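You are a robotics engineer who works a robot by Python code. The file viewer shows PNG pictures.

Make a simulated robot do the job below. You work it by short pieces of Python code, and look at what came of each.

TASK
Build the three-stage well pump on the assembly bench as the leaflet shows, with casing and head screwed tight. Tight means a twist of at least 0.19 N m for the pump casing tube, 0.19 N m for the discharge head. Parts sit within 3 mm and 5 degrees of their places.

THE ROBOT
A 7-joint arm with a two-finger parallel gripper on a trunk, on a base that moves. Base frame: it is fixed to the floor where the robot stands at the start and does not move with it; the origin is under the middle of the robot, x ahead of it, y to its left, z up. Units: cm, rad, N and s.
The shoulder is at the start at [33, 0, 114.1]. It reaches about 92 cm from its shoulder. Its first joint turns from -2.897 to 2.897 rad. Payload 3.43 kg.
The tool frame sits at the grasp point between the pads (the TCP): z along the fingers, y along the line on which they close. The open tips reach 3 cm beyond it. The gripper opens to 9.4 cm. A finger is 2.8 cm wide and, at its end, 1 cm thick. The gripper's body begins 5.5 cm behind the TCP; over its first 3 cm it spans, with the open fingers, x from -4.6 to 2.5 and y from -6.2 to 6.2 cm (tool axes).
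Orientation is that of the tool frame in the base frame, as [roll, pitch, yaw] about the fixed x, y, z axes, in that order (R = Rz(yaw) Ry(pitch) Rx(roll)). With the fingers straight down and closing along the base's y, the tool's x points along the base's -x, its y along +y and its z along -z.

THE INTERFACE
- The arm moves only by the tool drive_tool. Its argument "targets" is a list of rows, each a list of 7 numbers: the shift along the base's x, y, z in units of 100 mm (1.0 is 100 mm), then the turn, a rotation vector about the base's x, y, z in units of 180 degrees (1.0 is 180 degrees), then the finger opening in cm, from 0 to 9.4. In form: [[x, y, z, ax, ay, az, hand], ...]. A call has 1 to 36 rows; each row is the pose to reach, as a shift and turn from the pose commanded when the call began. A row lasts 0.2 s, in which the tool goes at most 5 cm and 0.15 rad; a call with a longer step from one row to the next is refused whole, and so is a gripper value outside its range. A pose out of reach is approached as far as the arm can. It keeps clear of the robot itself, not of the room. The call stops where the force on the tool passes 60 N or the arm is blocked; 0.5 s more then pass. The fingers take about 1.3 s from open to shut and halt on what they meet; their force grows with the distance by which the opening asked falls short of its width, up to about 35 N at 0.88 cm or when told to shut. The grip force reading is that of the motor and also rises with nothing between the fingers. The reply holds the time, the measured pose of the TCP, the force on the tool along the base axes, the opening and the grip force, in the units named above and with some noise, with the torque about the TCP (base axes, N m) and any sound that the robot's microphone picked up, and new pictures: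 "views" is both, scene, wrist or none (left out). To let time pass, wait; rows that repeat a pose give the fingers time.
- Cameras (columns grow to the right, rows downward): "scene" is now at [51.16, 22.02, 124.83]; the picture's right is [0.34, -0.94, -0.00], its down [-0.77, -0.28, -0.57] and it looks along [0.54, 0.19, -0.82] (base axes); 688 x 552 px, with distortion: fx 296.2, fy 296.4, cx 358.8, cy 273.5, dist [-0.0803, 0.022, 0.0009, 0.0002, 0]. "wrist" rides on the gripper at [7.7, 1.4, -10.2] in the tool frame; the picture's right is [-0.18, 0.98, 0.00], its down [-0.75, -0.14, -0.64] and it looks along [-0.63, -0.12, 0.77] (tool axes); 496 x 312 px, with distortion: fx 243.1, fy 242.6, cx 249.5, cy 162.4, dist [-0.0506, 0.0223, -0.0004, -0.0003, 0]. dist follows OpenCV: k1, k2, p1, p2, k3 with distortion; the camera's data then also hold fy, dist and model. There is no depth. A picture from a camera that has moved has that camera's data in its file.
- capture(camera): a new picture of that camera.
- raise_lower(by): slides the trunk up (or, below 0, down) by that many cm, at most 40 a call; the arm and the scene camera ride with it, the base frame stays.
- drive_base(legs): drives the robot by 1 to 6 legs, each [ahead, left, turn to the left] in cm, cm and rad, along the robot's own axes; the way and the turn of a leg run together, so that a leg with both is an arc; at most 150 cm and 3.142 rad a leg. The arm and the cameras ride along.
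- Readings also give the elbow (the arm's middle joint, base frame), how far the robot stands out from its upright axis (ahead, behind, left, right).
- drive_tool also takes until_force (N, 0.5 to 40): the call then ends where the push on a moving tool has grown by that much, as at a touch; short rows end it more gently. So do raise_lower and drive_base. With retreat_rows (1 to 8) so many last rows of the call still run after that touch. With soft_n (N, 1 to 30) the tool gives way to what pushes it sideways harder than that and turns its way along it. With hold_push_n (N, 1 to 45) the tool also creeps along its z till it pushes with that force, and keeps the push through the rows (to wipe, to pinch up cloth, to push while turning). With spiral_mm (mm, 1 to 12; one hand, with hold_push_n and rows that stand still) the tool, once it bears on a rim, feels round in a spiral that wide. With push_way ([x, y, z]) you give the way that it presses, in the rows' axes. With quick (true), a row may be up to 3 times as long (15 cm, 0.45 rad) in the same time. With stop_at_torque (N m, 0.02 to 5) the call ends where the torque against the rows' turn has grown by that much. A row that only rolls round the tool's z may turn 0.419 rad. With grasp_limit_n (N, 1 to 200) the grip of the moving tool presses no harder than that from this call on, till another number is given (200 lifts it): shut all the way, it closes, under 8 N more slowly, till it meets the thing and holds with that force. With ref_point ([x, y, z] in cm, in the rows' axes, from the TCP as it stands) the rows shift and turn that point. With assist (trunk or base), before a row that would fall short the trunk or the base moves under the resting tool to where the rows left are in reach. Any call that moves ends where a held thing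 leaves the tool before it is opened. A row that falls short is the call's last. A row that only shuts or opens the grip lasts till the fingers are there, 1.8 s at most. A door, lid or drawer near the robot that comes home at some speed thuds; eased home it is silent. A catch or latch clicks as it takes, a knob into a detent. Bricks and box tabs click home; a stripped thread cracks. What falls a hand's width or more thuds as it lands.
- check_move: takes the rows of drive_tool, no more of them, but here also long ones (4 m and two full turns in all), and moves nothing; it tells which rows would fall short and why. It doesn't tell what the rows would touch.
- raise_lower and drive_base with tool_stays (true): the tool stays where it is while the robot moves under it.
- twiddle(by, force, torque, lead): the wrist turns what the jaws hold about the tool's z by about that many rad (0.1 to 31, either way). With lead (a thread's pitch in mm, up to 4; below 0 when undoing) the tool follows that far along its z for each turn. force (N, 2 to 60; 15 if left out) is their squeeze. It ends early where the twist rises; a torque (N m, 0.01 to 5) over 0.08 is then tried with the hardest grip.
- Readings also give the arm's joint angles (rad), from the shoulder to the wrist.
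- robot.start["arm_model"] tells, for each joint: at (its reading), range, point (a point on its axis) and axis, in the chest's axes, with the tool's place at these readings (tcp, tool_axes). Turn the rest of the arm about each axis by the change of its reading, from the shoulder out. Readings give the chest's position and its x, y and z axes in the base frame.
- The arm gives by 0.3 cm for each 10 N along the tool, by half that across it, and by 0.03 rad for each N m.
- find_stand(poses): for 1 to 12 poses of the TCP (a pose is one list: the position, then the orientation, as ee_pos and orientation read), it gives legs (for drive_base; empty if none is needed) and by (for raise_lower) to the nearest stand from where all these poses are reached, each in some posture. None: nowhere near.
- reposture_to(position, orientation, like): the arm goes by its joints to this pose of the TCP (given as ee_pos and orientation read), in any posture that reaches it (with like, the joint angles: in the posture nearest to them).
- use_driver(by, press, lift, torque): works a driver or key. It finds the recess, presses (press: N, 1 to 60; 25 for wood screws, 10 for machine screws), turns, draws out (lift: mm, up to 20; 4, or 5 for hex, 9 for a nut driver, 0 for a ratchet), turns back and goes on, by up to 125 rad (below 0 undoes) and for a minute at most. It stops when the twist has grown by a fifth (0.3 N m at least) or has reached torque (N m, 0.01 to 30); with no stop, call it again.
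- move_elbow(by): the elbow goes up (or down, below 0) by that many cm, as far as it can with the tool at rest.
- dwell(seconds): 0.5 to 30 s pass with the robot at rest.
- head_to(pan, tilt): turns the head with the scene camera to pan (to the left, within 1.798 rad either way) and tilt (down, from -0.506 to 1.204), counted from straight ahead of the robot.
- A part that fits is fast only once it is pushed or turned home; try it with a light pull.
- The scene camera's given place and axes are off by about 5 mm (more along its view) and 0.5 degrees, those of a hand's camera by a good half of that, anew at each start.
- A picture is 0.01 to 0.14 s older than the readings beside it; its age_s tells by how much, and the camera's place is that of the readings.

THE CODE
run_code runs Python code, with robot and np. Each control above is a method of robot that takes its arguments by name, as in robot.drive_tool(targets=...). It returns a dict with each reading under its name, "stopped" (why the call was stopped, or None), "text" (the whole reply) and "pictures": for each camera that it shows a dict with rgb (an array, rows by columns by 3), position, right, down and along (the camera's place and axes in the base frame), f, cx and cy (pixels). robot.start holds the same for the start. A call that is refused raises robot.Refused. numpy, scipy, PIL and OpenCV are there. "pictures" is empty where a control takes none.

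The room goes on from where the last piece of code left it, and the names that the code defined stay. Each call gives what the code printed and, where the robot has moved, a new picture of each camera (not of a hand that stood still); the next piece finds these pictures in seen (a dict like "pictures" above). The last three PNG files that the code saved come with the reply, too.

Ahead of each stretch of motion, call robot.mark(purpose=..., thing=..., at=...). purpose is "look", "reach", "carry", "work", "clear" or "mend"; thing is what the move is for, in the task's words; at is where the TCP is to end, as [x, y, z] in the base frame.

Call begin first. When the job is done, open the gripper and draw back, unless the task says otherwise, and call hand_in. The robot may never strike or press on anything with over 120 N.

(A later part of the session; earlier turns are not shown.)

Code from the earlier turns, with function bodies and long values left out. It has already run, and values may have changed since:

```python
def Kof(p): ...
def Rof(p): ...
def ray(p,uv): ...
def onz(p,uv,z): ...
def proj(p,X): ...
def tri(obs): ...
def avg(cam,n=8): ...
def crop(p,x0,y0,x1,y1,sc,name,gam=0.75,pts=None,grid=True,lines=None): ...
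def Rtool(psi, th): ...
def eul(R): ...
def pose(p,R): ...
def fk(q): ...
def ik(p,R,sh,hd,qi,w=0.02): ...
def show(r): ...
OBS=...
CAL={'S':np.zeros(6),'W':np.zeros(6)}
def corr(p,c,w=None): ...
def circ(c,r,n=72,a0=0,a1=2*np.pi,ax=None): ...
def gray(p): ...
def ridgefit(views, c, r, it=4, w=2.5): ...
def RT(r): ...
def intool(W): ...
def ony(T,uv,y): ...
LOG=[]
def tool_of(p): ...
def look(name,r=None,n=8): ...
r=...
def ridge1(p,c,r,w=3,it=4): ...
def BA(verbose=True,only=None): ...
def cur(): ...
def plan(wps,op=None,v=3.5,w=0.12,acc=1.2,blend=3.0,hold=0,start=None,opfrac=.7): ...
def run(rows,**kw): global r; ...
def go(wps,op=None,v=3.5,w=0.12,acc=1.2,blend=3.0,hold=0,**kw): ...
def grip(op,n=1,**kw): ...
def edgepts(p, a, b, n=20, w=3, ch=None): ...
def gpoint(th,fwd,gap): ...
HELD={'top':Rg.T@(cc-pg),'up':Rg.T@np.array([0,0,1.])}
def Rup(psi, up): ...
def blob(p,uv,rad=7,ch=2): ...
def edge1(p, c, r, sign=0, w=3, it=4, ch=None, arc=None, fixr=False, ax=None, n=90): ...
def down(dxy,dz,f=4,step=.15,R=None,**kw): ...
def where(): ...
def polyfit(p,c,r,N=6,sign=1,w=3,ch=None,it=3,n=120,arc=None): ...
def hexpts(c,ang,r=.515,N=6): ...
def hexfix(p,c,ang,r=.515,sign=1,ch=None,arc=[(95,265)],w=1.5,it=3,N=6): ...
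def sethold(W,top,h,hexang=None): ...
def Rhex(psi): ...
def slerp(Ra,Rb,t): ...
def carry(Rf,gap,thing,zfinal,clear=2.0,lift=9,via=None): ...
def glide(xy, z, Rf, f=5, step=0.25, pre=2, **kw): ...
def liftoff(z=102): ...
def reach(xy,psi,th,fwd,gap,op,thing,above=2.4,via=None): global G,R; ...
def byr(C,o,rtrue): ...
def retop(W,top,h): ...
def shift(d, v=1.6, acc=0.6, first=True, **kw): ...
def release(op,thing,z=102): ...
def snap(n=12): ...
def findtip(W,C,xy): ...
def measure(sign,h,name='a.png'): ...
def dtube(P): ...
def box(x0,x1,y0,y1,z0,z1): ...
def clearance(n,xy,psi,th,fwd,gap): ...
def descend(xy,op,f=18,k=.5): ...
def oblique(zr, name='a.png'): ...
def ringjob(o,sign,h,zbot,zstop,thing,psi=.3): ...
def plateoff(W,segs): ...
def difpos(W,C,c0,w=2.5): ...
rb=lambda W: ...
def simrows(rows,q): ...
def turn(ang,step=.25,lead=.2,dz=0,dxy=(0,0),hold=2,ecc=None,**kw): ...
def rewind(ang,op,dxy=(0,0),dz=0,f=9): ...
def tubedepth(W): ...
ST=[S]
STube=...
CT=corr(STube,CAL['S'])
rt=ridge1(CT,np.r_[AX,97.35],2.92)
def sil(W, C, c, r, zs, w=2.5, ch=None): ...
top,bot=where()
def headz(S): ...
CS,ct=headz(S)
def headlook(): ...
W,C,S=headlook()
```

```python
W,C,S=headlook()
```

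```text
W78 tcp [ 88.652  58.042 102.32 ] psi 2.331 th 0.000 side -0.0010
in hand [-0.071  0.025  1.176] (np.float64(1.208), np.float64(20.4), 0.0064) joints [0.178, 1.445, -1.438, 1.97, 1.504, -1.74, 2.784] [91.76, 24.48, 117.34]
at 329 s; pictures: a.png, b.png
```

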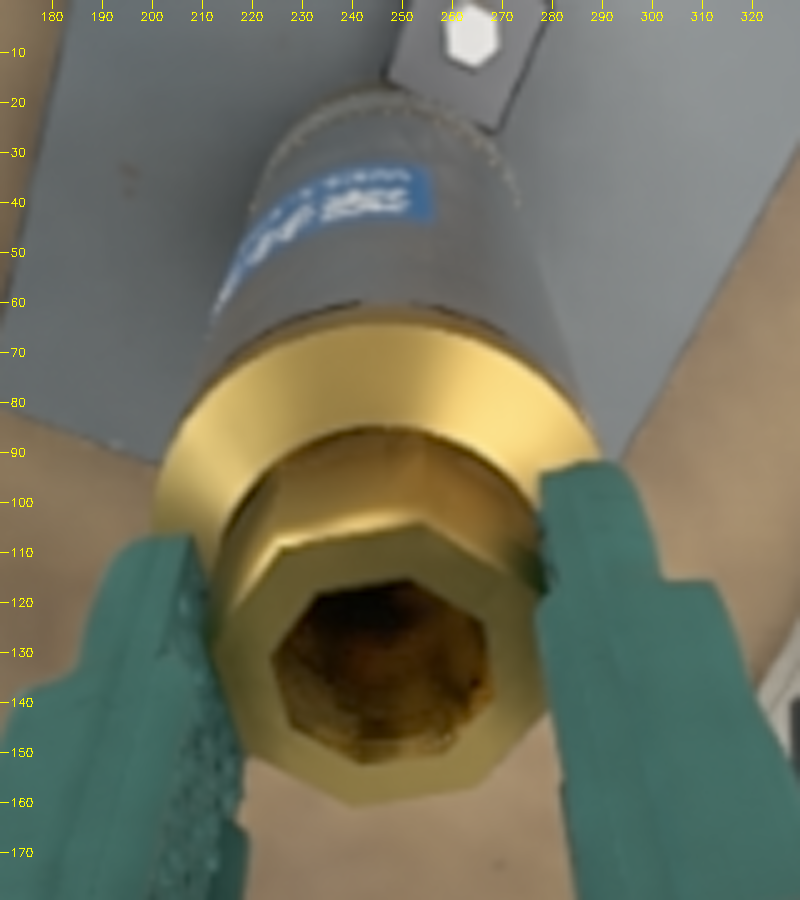

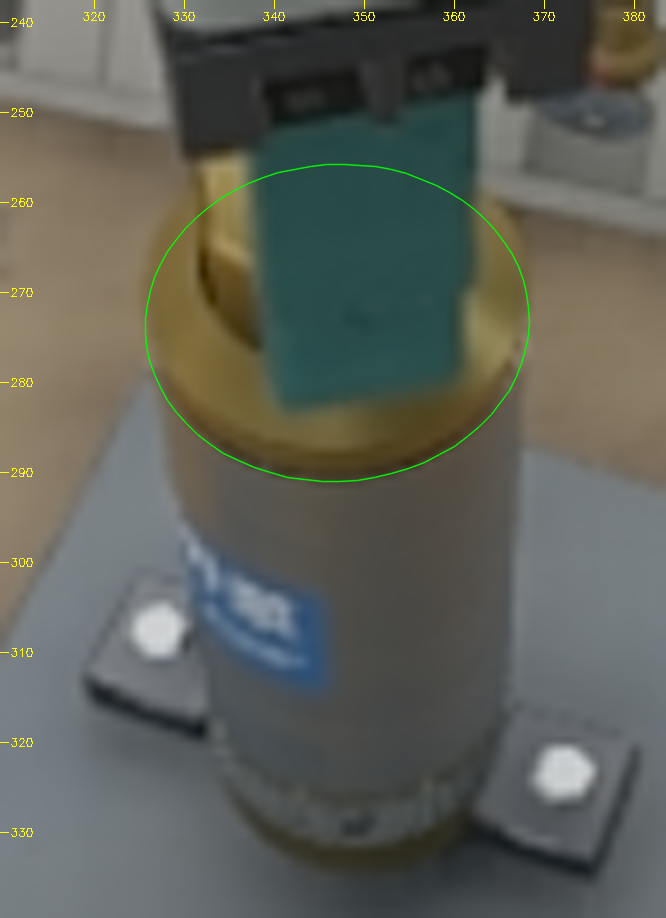

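```python
robot.mark(purpose='work',thing='discharge head, screwed on',at=[88.6,58.1,102.3])
rewind(7*np.pi/4,5.4,dxy=(0.02,-0.03),dz=0.08,f=14)
print(r['joint angles'])
if r['stopped'] is None and 3.7<r['opening']<4.05:
    turn(5.09,step=.15,lead=.15,stop_at_torque=.13)
W,C,S=headlook()
```

```text
n 19 t 335.1 stop: None | tcp [ 88.628  58.22  102.514] psi 1.549 th 0.003 side 0.0033 F [-0.8, -1.2, 0.6] M [-0.02, 0.05, -0.07] open 3.89 gf 13.7
   >> joints allow a turn about the tool's z of: [5.76, -0.175]
[0.187, 1.504, -1.487, 1.974, 1.536, -1.674, -2.712]
n 36 t 342.4 stop: None | tcp [ 88.407  58.243 102.277] psi 2.743 th 0.004 side 0.0009 F [-0.2, -0.3, 1.3] M [-0.01, 0.0, -0.01] open 3.88 gf 13.4
   >> mean force: [-0.95, -0.15, 1.19]
   >> joints allow a turn about the tool's z of: [0.524, -5.236]
W79 tcp [ 88.407  58.243 102.277] psi 2.743 th 0.004 side 0.0009
in hand [-0.115  0.027  1.251] (np.float64(1.2), np.float64(44.4), 0.0036) joints [0.18, 1.449, -1.442, 1.97, 1.508, -1.733, 2.37] [91.89, 23.96, 117.52]
at 342 s; pictures: scene, wrist, a.png, b.png
```

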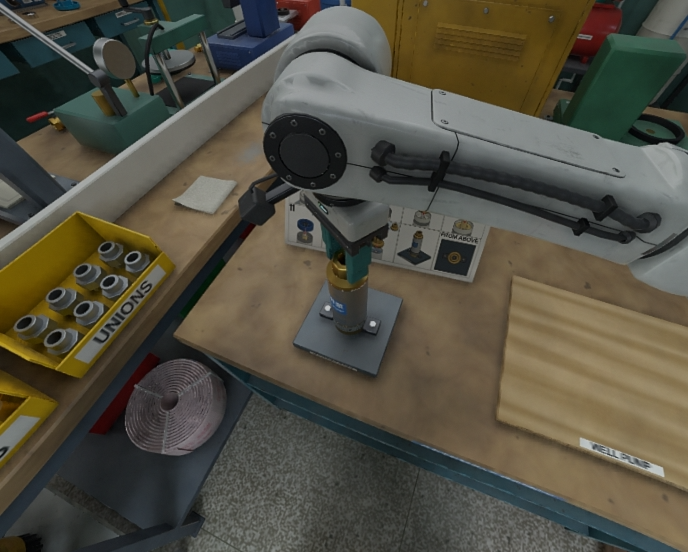

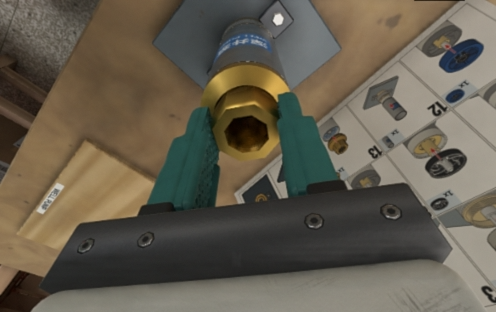

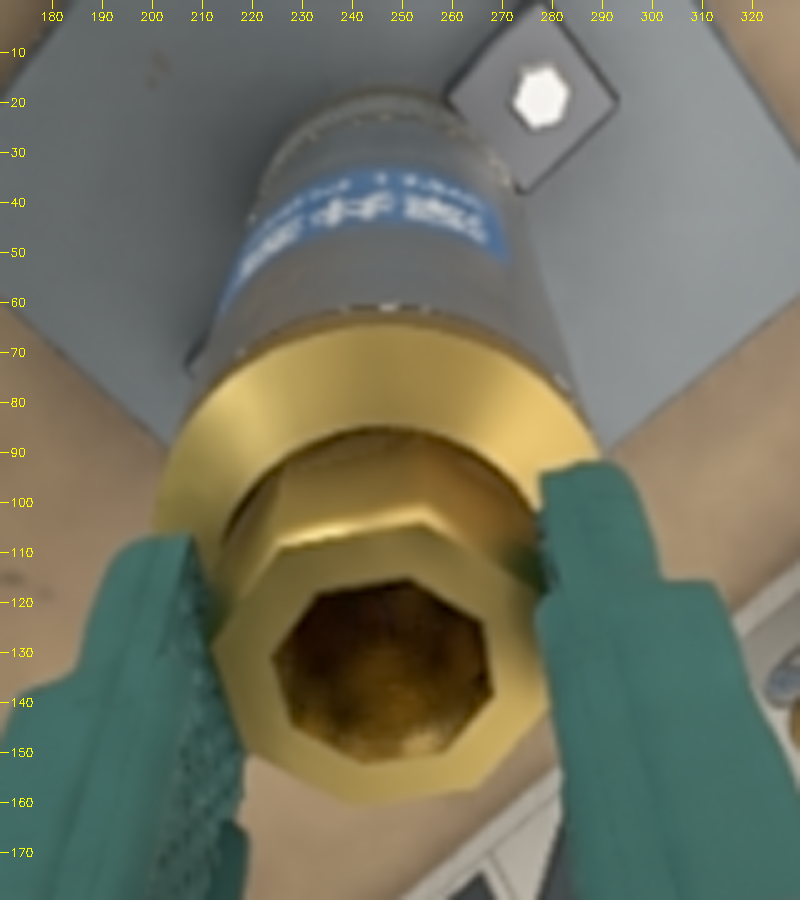

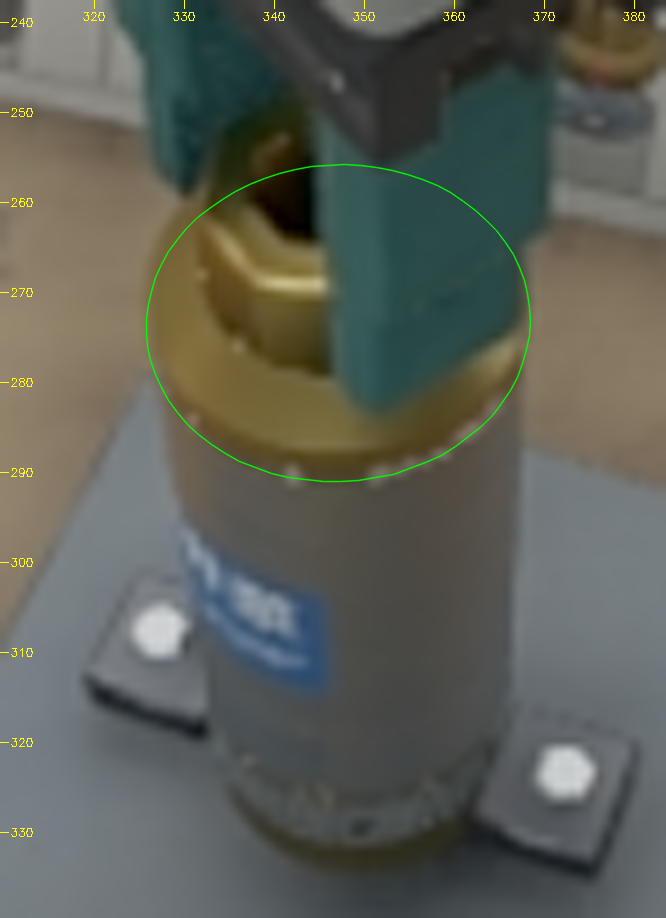

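```python
robot.mark(purpose='work',thing='discharge head, screwed on',at=[88.55,58.12,102.2])
rewind(6*np.pi/4,5.4,dxy=(0,0),dz=0.02,f=11)
print(r['joint angles'])
if r['stopped'] is None and 3.7<r['opening']<4.05:
    turn(3.73,step=.11,lead=.15,stop_at_torque=.13)
print(r['text'])
W,C,S=headlook()
```

```text
n 17 t 348.4 stop: None | tcp [ 88.625  58.252 102.255] psi 1.175 th 0.006 side 0.0019 F [1.8, 2.1, 0.5] M [0.02, 0.06, 0.01] open 3.89 gf 10.1
   >> joints allow a turn about the tool's z of: [5.236, -0.524]
[0.185, 1.506, -1.485, 1.972, 1.538, -1.674, -2.34]
n 36 t 354.2 stop: stopped in row 27: the torque grew by the amount asked; the commanded pose is now the measured one | tcp [ 88.519  57.946 102.102] psi -1.625 th 0.009 side -0.0016 F [0.4, -0.5, 1.3] M [-0.06, -0.01, -0.08] open 3.88 gf 10.4
   >> joints allow a turn about the tool's z of: [2.443, -3.316]
   >> stopped in row 27: the torque grew by the amount asked; the commanded pose is now the measured one
time_s: 354.2
ee_pos: [88.72, 57.97, 102.25]
orientation: [-3.141, -0.007, -1.624]
wrist_force: [0.4, -0.5, 1.3]
moment: [-0.06, -0.01, -0.08]
opening: 3.88
gripper_force: 10.4
joint angles: [0.18, 1.471, -1.463, 1.967, 1.522, -1.714, 0.457]
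elbow: [91.96, 24.12, 118.47]
joints allow a turn about the tool's z of: [2.443, -3.316]
trunk travel left (down, up): [-41.2, 19.8]
robot x, y, heading: [22.48, 13.46, 0.194]
stands out: [78.6, 45.0, 35.8, 33.7]
chest position: [55.15, 19.95, 121.69]
chest axes: [[0.981, 0.1938, -0.0002], [-0.1938, 0.981, 0.0], [0.0002, 0.0001, 1.0]]
head pan, tilt: [0.347, 0.965]
stopped in row 27: the torque grew by the amount asked; the commanded pose is now the measured one
W80 tcp [ 88.519  57.946 102.102] psi -1.625 th 0.009 side -0.0016
in hand [-0.135  0.018  1.309] (np.float64(1.194), np.float64(19.0), 0.0035) joints [0.18, 1.471, -1.463, 1.967, 1.522, -1.714, 0.457] [91.96, 24.12, 118.47]
at 354 s; pictures: scene, wrist, a.png, b.png
```

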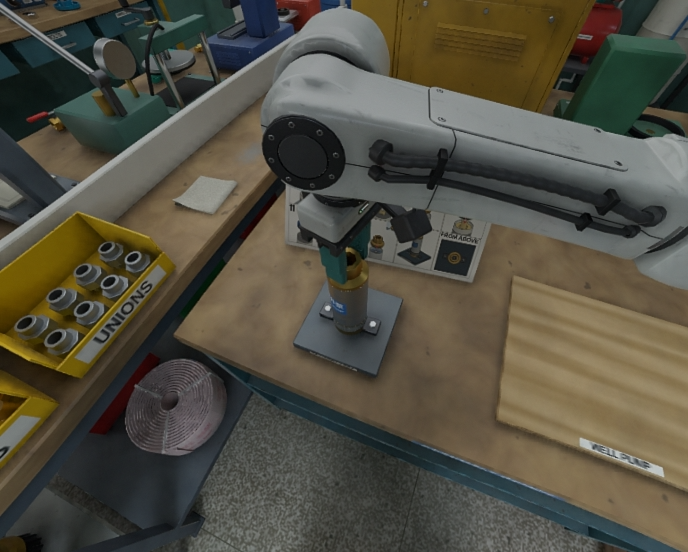

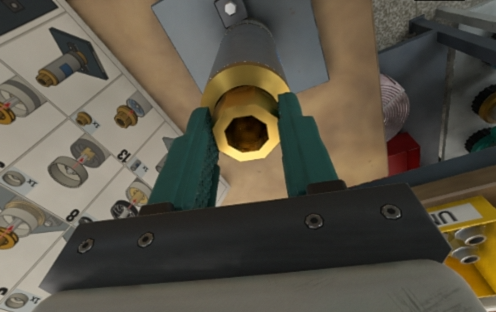

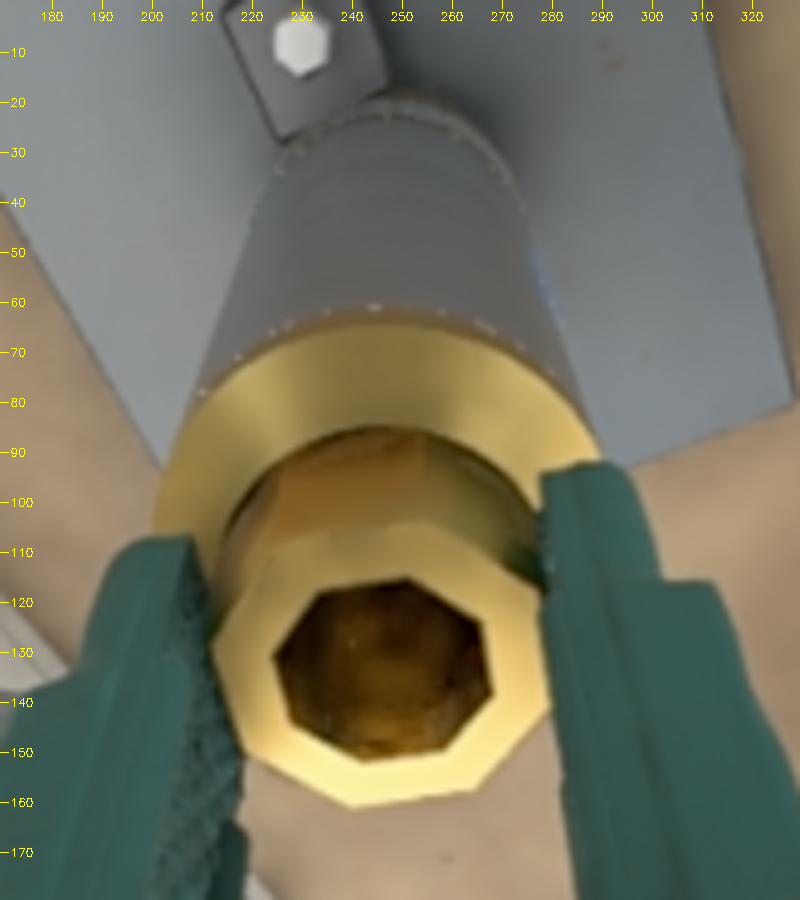

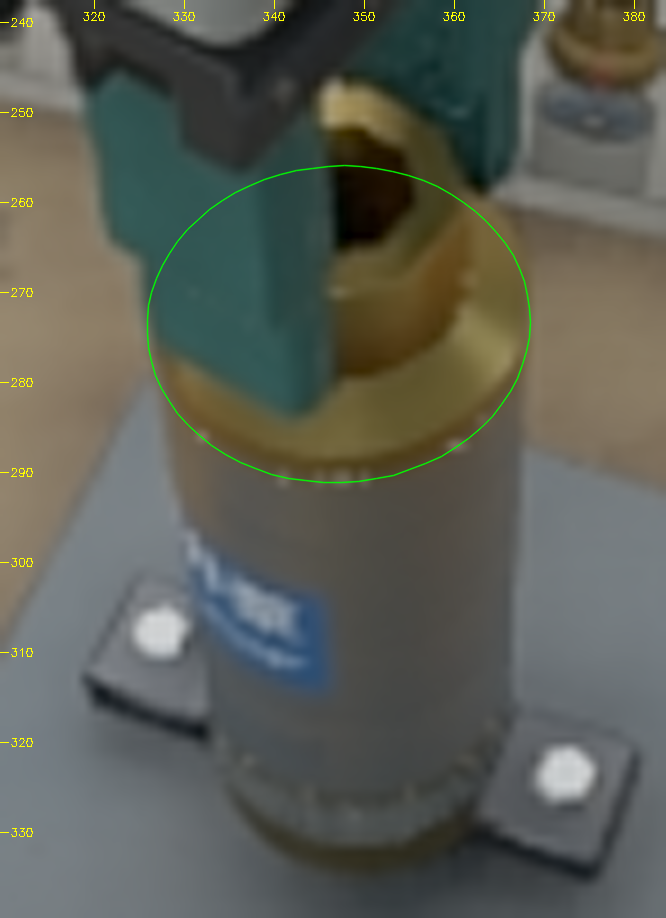

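```python
c=robot.capture(camera='wrist');print(list(c.keys()))
def meanM(n=8):
    cs=[robot.capture(camera='wrist') for _ in range(n)]
    if 'moment' not in cs[0]: return None
    M=np.array([c['moment'] for c in cs]);return M.mean(0),M.std(0)
m0=meanM();print('before',m0)
robot.mark(purpose='work',thing='discharge head, screwed tight',at=[88.55,58.1,102.15])
turn(.14,step=.004,lead=.15,hold=0,stop_at_torque=.33,grasp_limit_n=22)
print(r['text']);print('after',meanM())
W,C,S=headlook()
```

```text
['stopped', 'text', 'taken', 'pictures']
before None
n 35 t 362.1 stop: None | tcp [ 88.602  57.996 102.201] psi -1.751 th 0.008 side -0.0015 F [-0.3, -0.7, 0.1] M [0.01, 0.0, 0.28] open 3.88 gf 20.5
   >> joints allow a turn about the tool's z of: [2.443, -3.491]
time_s: 362.1
ee_pos: [88.72, 57.97, 102.25]
orientation: [-3.14, -0.006, -1.752]
wrist_force: [-0.3, -0.7, 0.1]
moment: [0.01, 0.0, 0.28]
opening: 3.88
gripper_force: 20.5
joint angles: [0.18, 1.466, -1.459, 1.967, 1.52, -1.721, 0.583]
elbow: [91.99, 24.25, 118.11]
joints allow a turn about the tool's z of: [2.443, -3.491]
trunk travel left (down, up): [-41.2, 19.8]
robot x, y, heading: [22.48, 13.46, 0.194]
stands out: [78.7, 45.0, 35.9, 33.7]
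chest position: [55.16, 19.95, 121.68]
chest axes: [[0.9811, 0.1937, -0.0002], [-0.1937, 0.9811, -0.0001], [0.0002, 0.0001, 1.0]]
head pan, tilt: [0.347, 0.965]
after None
W81 tcp [ 88.602  57.996 102.201] psi -1.751 th 0.008 side -0.0015
in hand [-0.136  0.019  1.309] (np.float64(1.194), np.float64(11.6), 0.0034) joints [0.18, 1.466, -1.459, 1.967, 1.52, -1.721, 0.583] [91.99, 24.25, 118.11]
at 362 s; pictures: scene, wrist, a.png, b.png
```

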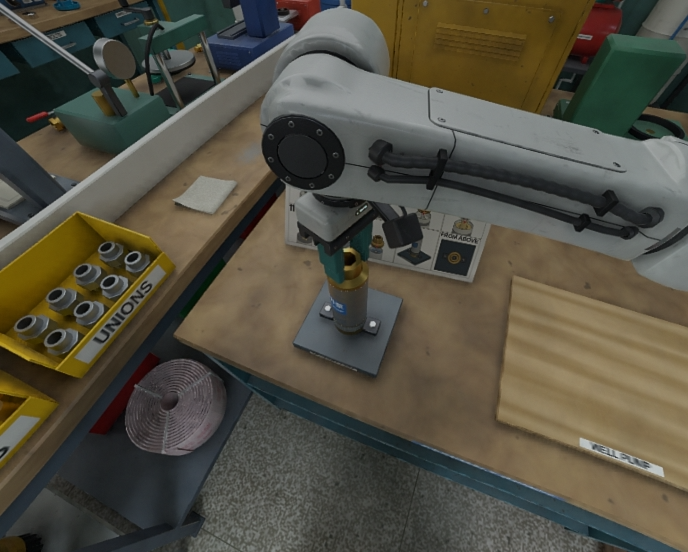

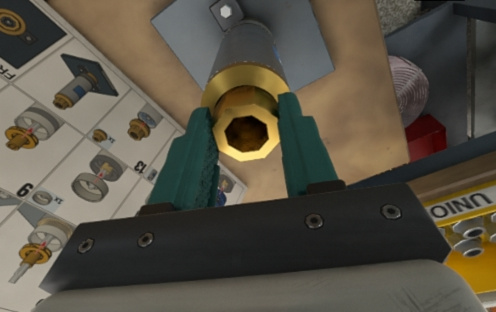

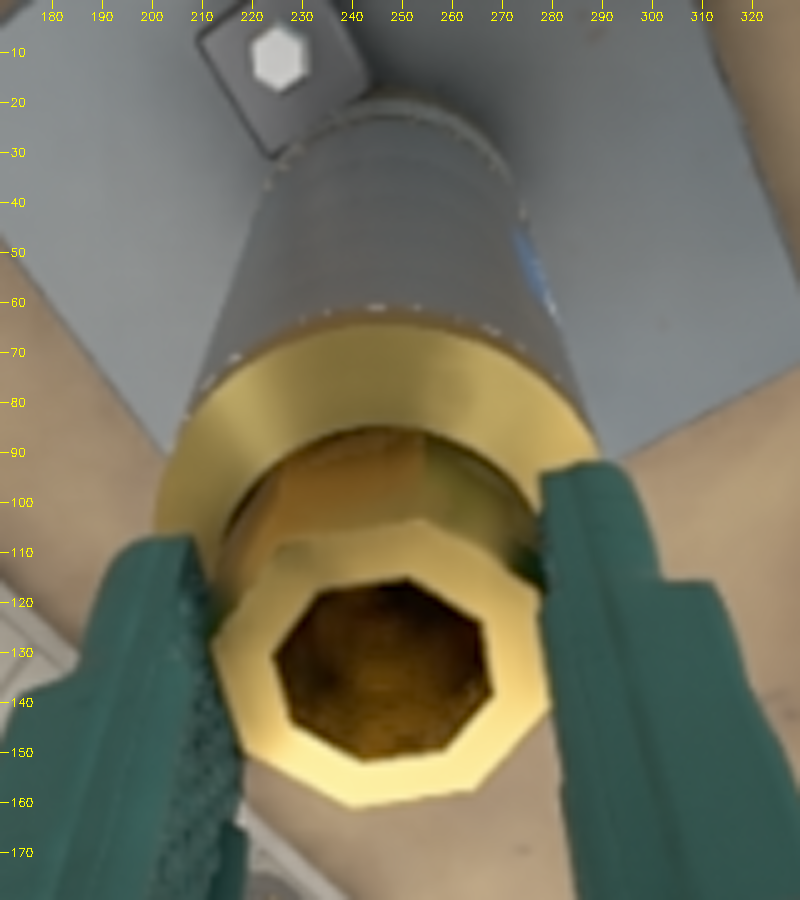

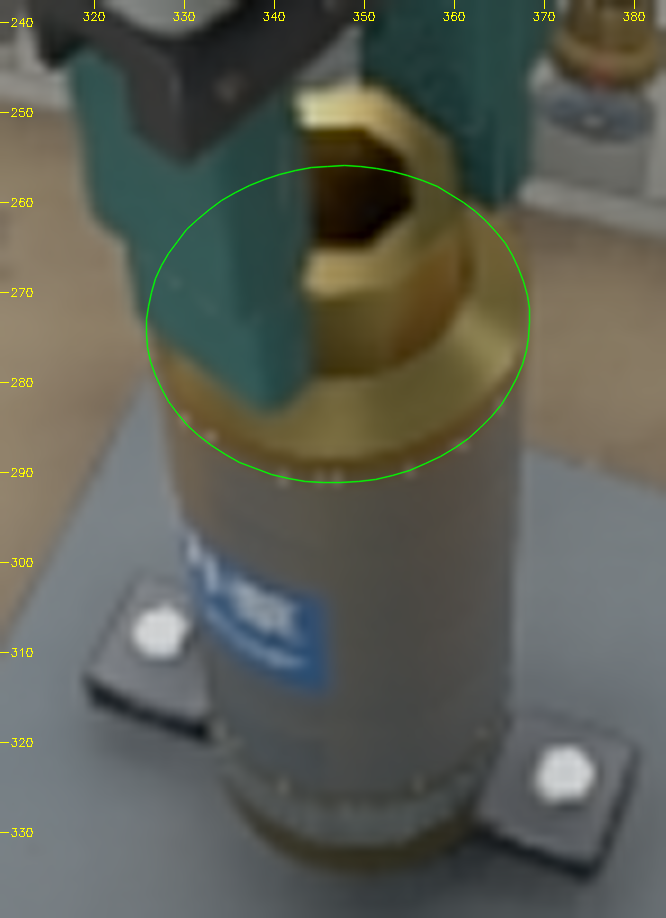

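```python
Mz=np.array([[l[0]['time_s'],l[0]['moment'][2],l[0]['gripper_force'],l[0]['opening'],l[0]['orientation'][2],l[0]['ee_pos'][2]] for l in LOG])
np.set_printoptions(suppress=True,linewidth=160,precision=3)
print(Mz[-40:])
free=Mz[Mz[:,2]<2.5]
print('free Mz mean/std',free[:,1].mean(),free[:,1].std(),len(free))
```

```text
[[179.1     0.01    0.1     6.56   -1.164  85.   ]
 [180.2     0.     15.5     5.27   -1.164  85.03 ]
 [185.1     0.02   15.5     5.27   -0.501 100.66 ]
 [188.9     0.     15.3     5.27   -0.501  97.24 ]
 [190.6    -0.01    0.1     6.65   -0.501 102.03 ]
 [195.9     0.      0.2     6.65   -0.106  87.79 ]
 [197.7     0.01    0.      6.65   -0.106  85.37 ]
 [199.1    -0.03   16.4     5.17   -0.093  85.4  ]
 [204.2     0.02   16.5     5.17    0.244 100.97 ]
 [207.4    -0.01   16.4     5.17    0.25   98.89 ]
 [209.4     0.03    0.      6.62    0.252 102.3  ]
 [213.      0.02    0.      7.61    0.342  97.15 ]
 [215.2     0.      0.1     7.19    0.347  93.1  ]
 [216.7     0.     21.      5.99    0.347  93.28 ]
 [221.     -0.01   20.6     5.99    1.254 108.68 ]
 [228.3     0.07   20.7     5.99    1.254  98.07 ]
 [229.5     0.02   20.8     5.99    0.248  98.09 ]
 [234.2     0.07   10.6     5.99    2.329  97.91 ]
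 [240.4     0.      9.7     6.07    1.256  97.79 ]
 [246.1     0.03    8.8     6.03    2.335  97.69 ]
 [252.1    -0.04   10.      6.03    1.156  97.61 ]
 [259.4    -0.05   10.1     6.      2.333  97.54 ]
 [265.2     0.     10.3     6.03    1.152  97.59 ]
 [269.9    -0.13    8.3     5.96   -1.84   97.44 ]
 [277.9     0.37   13.8     5.96   -1.963  97.44 ]
 [279.9     0.      0.      7.47   -1.974 102.52 ]
 [285.8    -0.01    0.1     5.13   -0.485  89.69 ]
 [287.6     0.05    0.1     4.75   -0.485  86.93 ]
 [288.5    -0.04   17.2     3.89   -0.478  86.93 ]
 [294.8     0.05   16.7     3.88    1.196 103.41 ]
 [296.8     0.     16.9     3.88    1.198 102.64 ]
 [312.6    -0.03   16.8     3.88    1.201 102.59 ]
 [317.4     0.06   17.6     3.88    2.337 102.66 ]
 [323.6    -0.04   14.3     3.89    1.55  102.4  ]
 [328.9     0.05   14.2     3.88    2.331 102.28 ]
 [335.1    -0.07   13.7     3.89    1.547 102.44 ]
 [342.4    -0.01   13.4     3.88    2.744 102.25 ]
 [348.4     0.01   10.1     3.89    1.176 102.29 ]
 [354.2    -0.08   10.4     3.88   -1.624 102.25 ]
 [362.1     0.28   20.5     3.88   -1.752 102.25 ]]
free Mz mean/std 0.0026190476190476194 0.02059351768206544 42
at 362 s; pictures: none, as the robot has not moved
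```

```python
robot.mark(purpose='work',thing='discharge head, screwed tight',at=[88.55,58.1,102.15])
turn(.04,step=.008,lead=.15,hold=0,stop_at_torque=.12,grasp_limit_n=22)
print(r['text'])
W,C,S=headlook()
```

```text
n 5 t 363.4 stop: None | tcp [ 88.547  58.053 102.128] psi -1.789 th 0.009 side -0.0005 F [-0.4, -0.6, 1.1] M [0.01, -0.02, 0.29] open 3.88 gf 21.5
   >> joints allow a turn about the tool's z of: [2.269, -3.491]
time_s: 363.4
ee_pos: [88.72, 57.97, 102.25]
orientation: [-3.141, -0.007, -1.789]
wrist_force: [-0.4, -0.6, 1.1]
moment: [0.01, -0.02, 0.29]
opening: 3.88
gripper_force: 21.5
joint angles: [0.178, 1.463, -1.457, 1.965, 1.518, -1.723, 0.62]
elbow: [91.99, 24.25, 118.11]
joints allow a turn about the tool's z of: [2.269, -3.491]
trunk travel left (down, up): [-41.2, 19.8]
robot x, y, heading: [22.48, 13.46, 0.194]
stands out: [78.7, 45.0, 35.9, 33.7]
chest position: [55.15, 19.94, 121.69]
chest axes: [[0.9811, 0.1937, -0.0002], [-0.1937, 0.9811, 0.0], [0.0002, 0.0001, 1.0]]
head pan, tilt: [0.347, 0.965]
W82 tcp [ 88.547  58.053 102.128] psi -1.789 th 0.009 side -0.0005
in hand [-0.135  0.019  1.309] (np.float64(1.194), np.float64(9.7), 0.0036) joints [0.178, 1.463, -1.457, 1.965, 1.518, -1.723, 0.62] [91.99, 24.25, 118.11]
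at 363 s; pictures: scene, wrist, a.png, b.png
```

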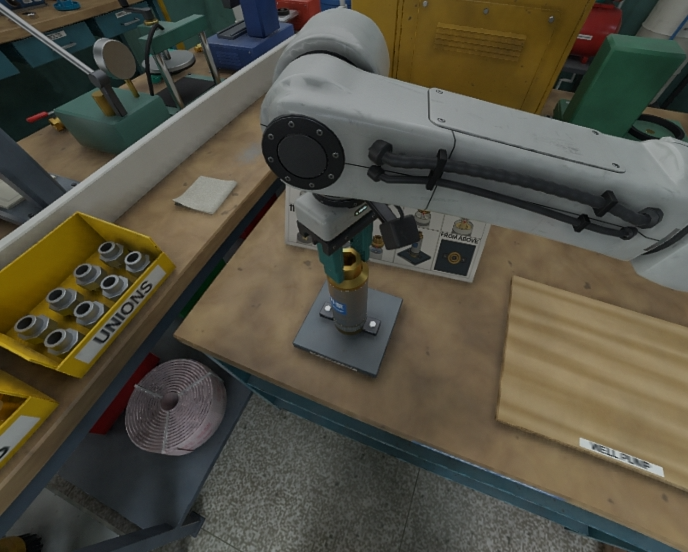

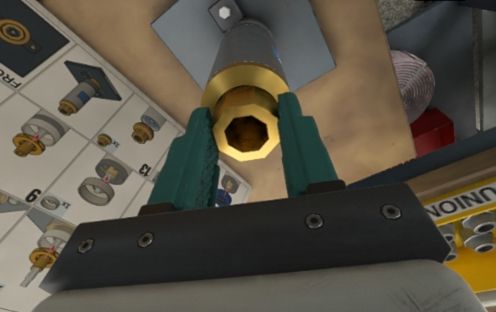

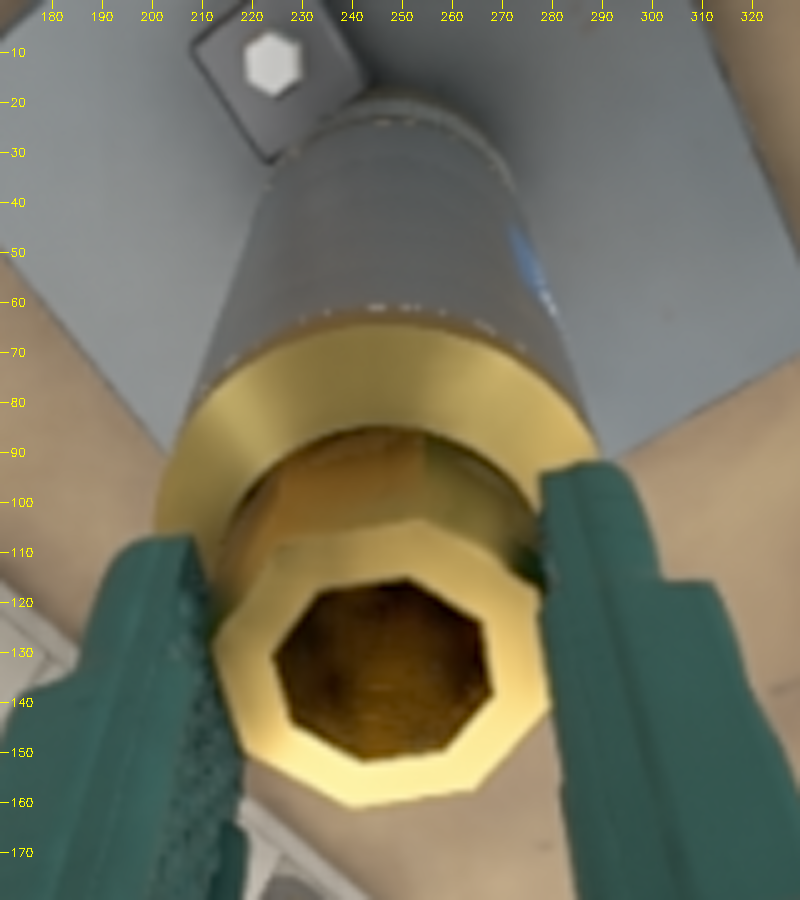

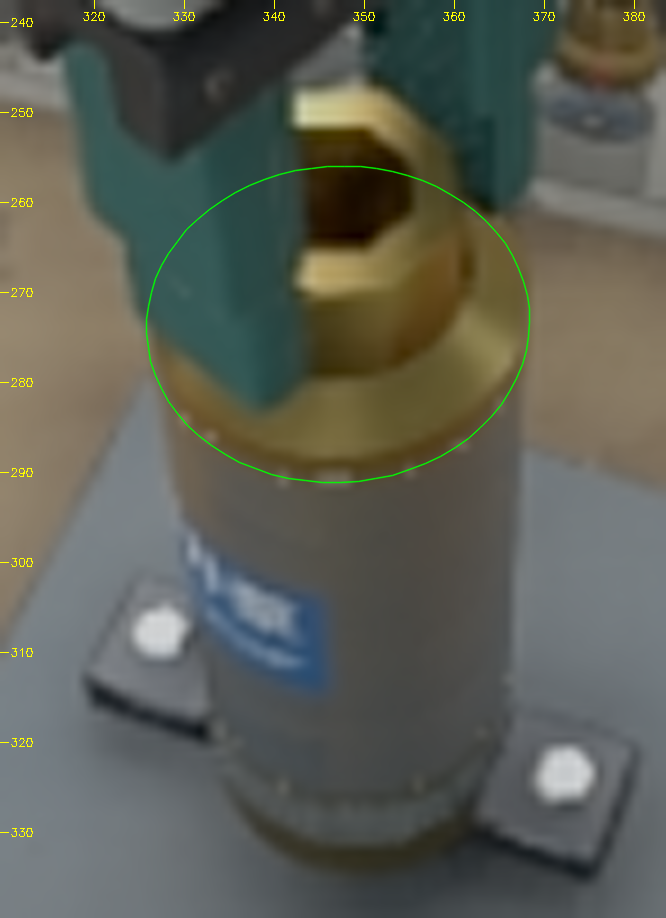

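```python
Rn,pn=cur()
END=np.array([88.5,47.,115.])
rows=[[0,0,0,0,0,0,6.0]]+plan([(np.r_[pn[:2],109.5],Rn),(END,Rn)],op=6.0,v=3.5)
print(np.array(rows))
print(robot.check_move(targets=rows)['text'])
```

```text
[[ 0.     0.     0.     0.     0.     0.     6.   ]
 [ 0.     0.     0.052  0.     0.     0.     6.   ]
 [ 0.     0.     0.208  0.     0.     0.     6.   ]
 [-0.    -0.001  0.468  0.     0.     0.     6.   ]
 [-0.001 -0.12   0.763  0.     0.     0.     6.   ]
 [-0.002 -0.395  0.934  0.     0.     0.     6.   ]
 [-0.003 -0.686  1.079  0.     0.     0.     6.   ]
 [-0.004 -0.919  1.194  0.     0.     0.     6.   ]
 [-0.005 -1.059  1.264  0.     0.     0.     6.   ]
 [-0.005 -1.105  1.287  0.     0.     0.     6.   ]]
every row is in reach
at 363 s; pictures: scene, wrist
```

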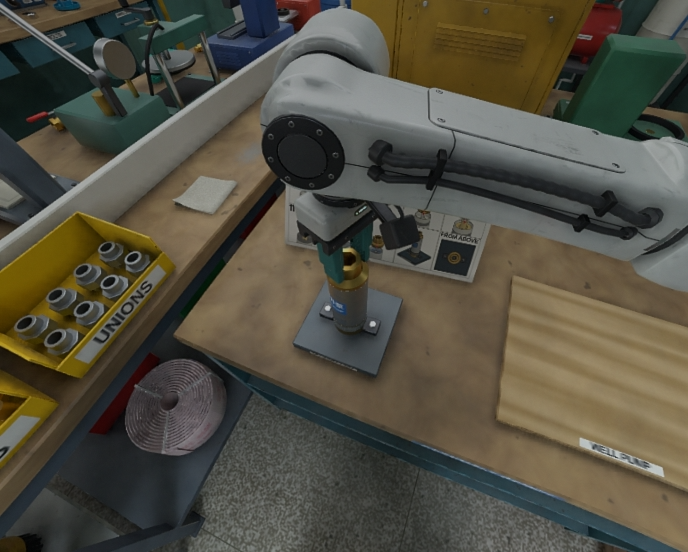

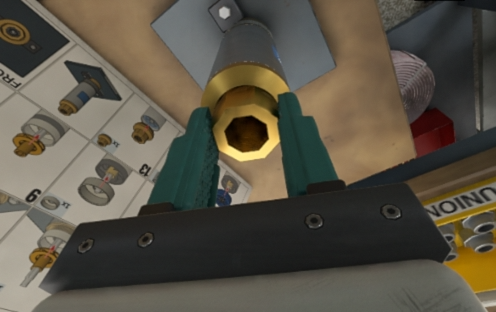

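```python
robot.mark(purpose='clear',thing='discharge head',at=[float(x) for x in END])
run(rows)
print(r['text'])
S=avg('scene',16)
crop(S,310,238,384,340,9,'b.png')
crop(S,260,150,520,390,4,'a.png')
```

```text
n 10 t 366.2 stop: None | tcp [ 88.636  47.005 115.03 ] psi -1.797 th 0.007 side -0.0004 F [-0.3, -0.2, -0.1] M [-0.01, -0.01, -0.03] open 5.95 gf 0.0
   >> joints allow a turn about the tool's z of: [2.094, -3.665]
time_s: 366.2
ee_pos: [88.7, 47.02, 115.05]
orientation: [3.141, -0.006, -1.799]
wrist_force: [-0.3, -0.2, -0.1]
moment: [-0.01, -0.01, -0.03]
opening: 5.95
gripper_force: 0.0
joint angles: [0.487, 1.798, -1.29, 2.166, 1.92, -1.674, 0.579]
elbow: [90.58, 13.08, 131.02]
joints allow a turn about the tool's z of: [2.094, -3.665]
trunk travel left (down, up): [-41.2, 19.8]
robot x, y, heading: [22.48, 13.46, 0.194]
stands out: [76.6, 45.0, 32.4, 33.7]
chest position: [55.15, 19.94, 121.68]
chest axes: [[0.9811, 0.1937, -0.0002], [-0.1937, 0.9811, 0.0], [0.0002, 0.0001, 1.0]]
head pan, tilt: [0.347, 0.965]
at 366 s; pictures: scene, wrist, b.png, a.png
```

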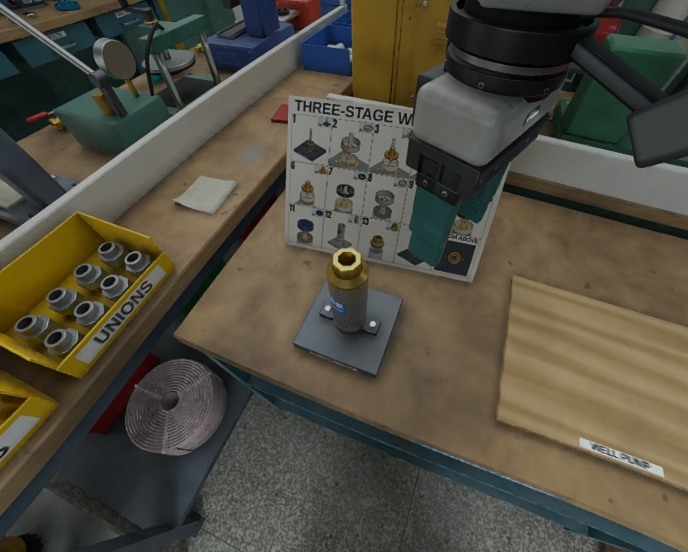

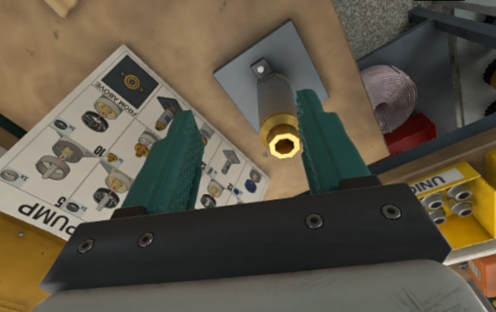

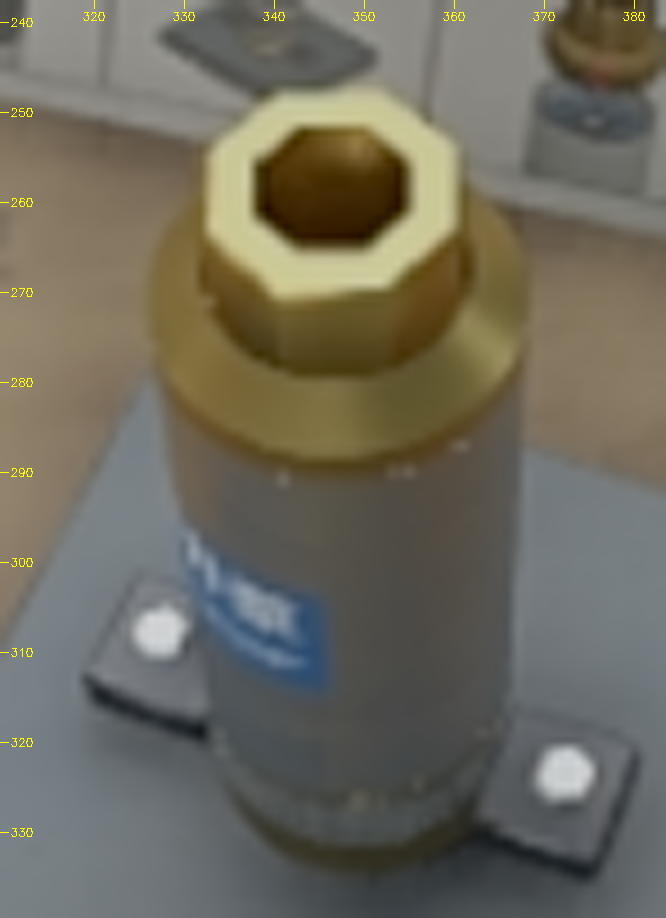

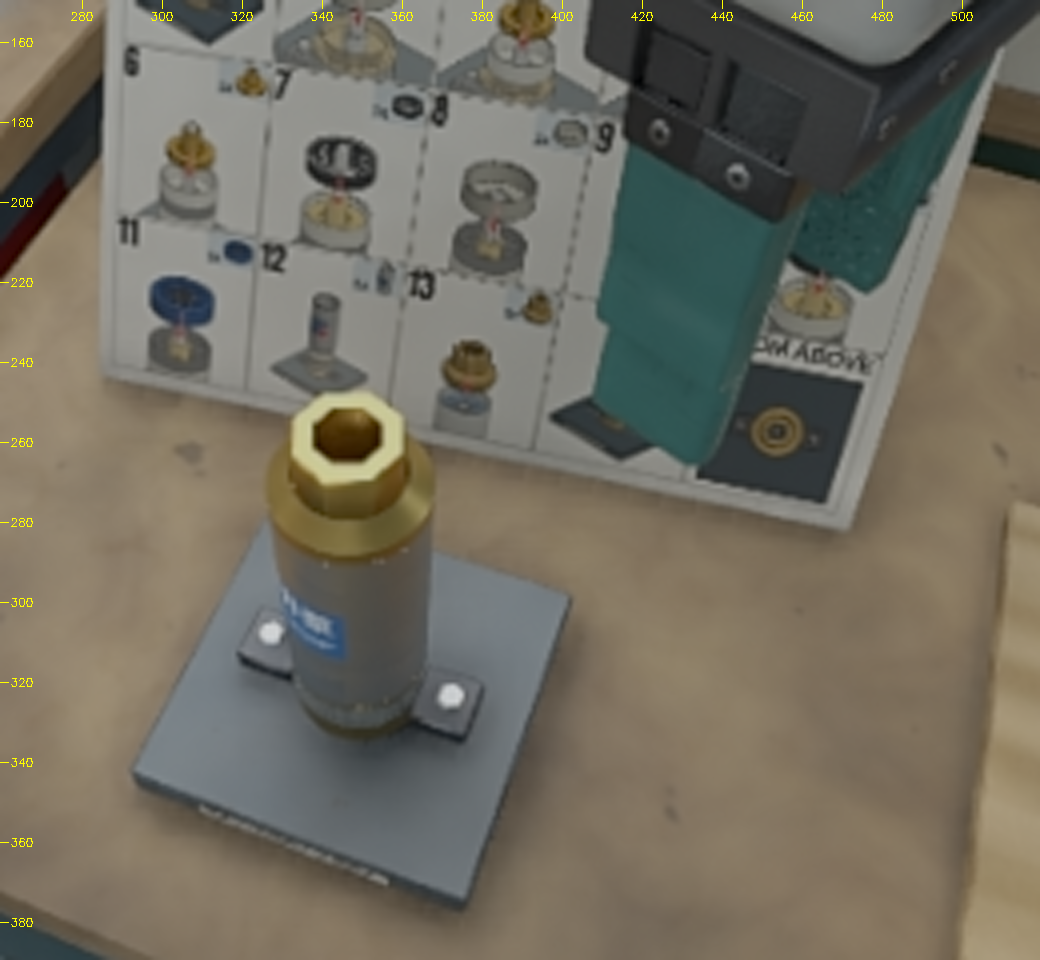

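Request:
hand_in()

```text
Handed in.
```

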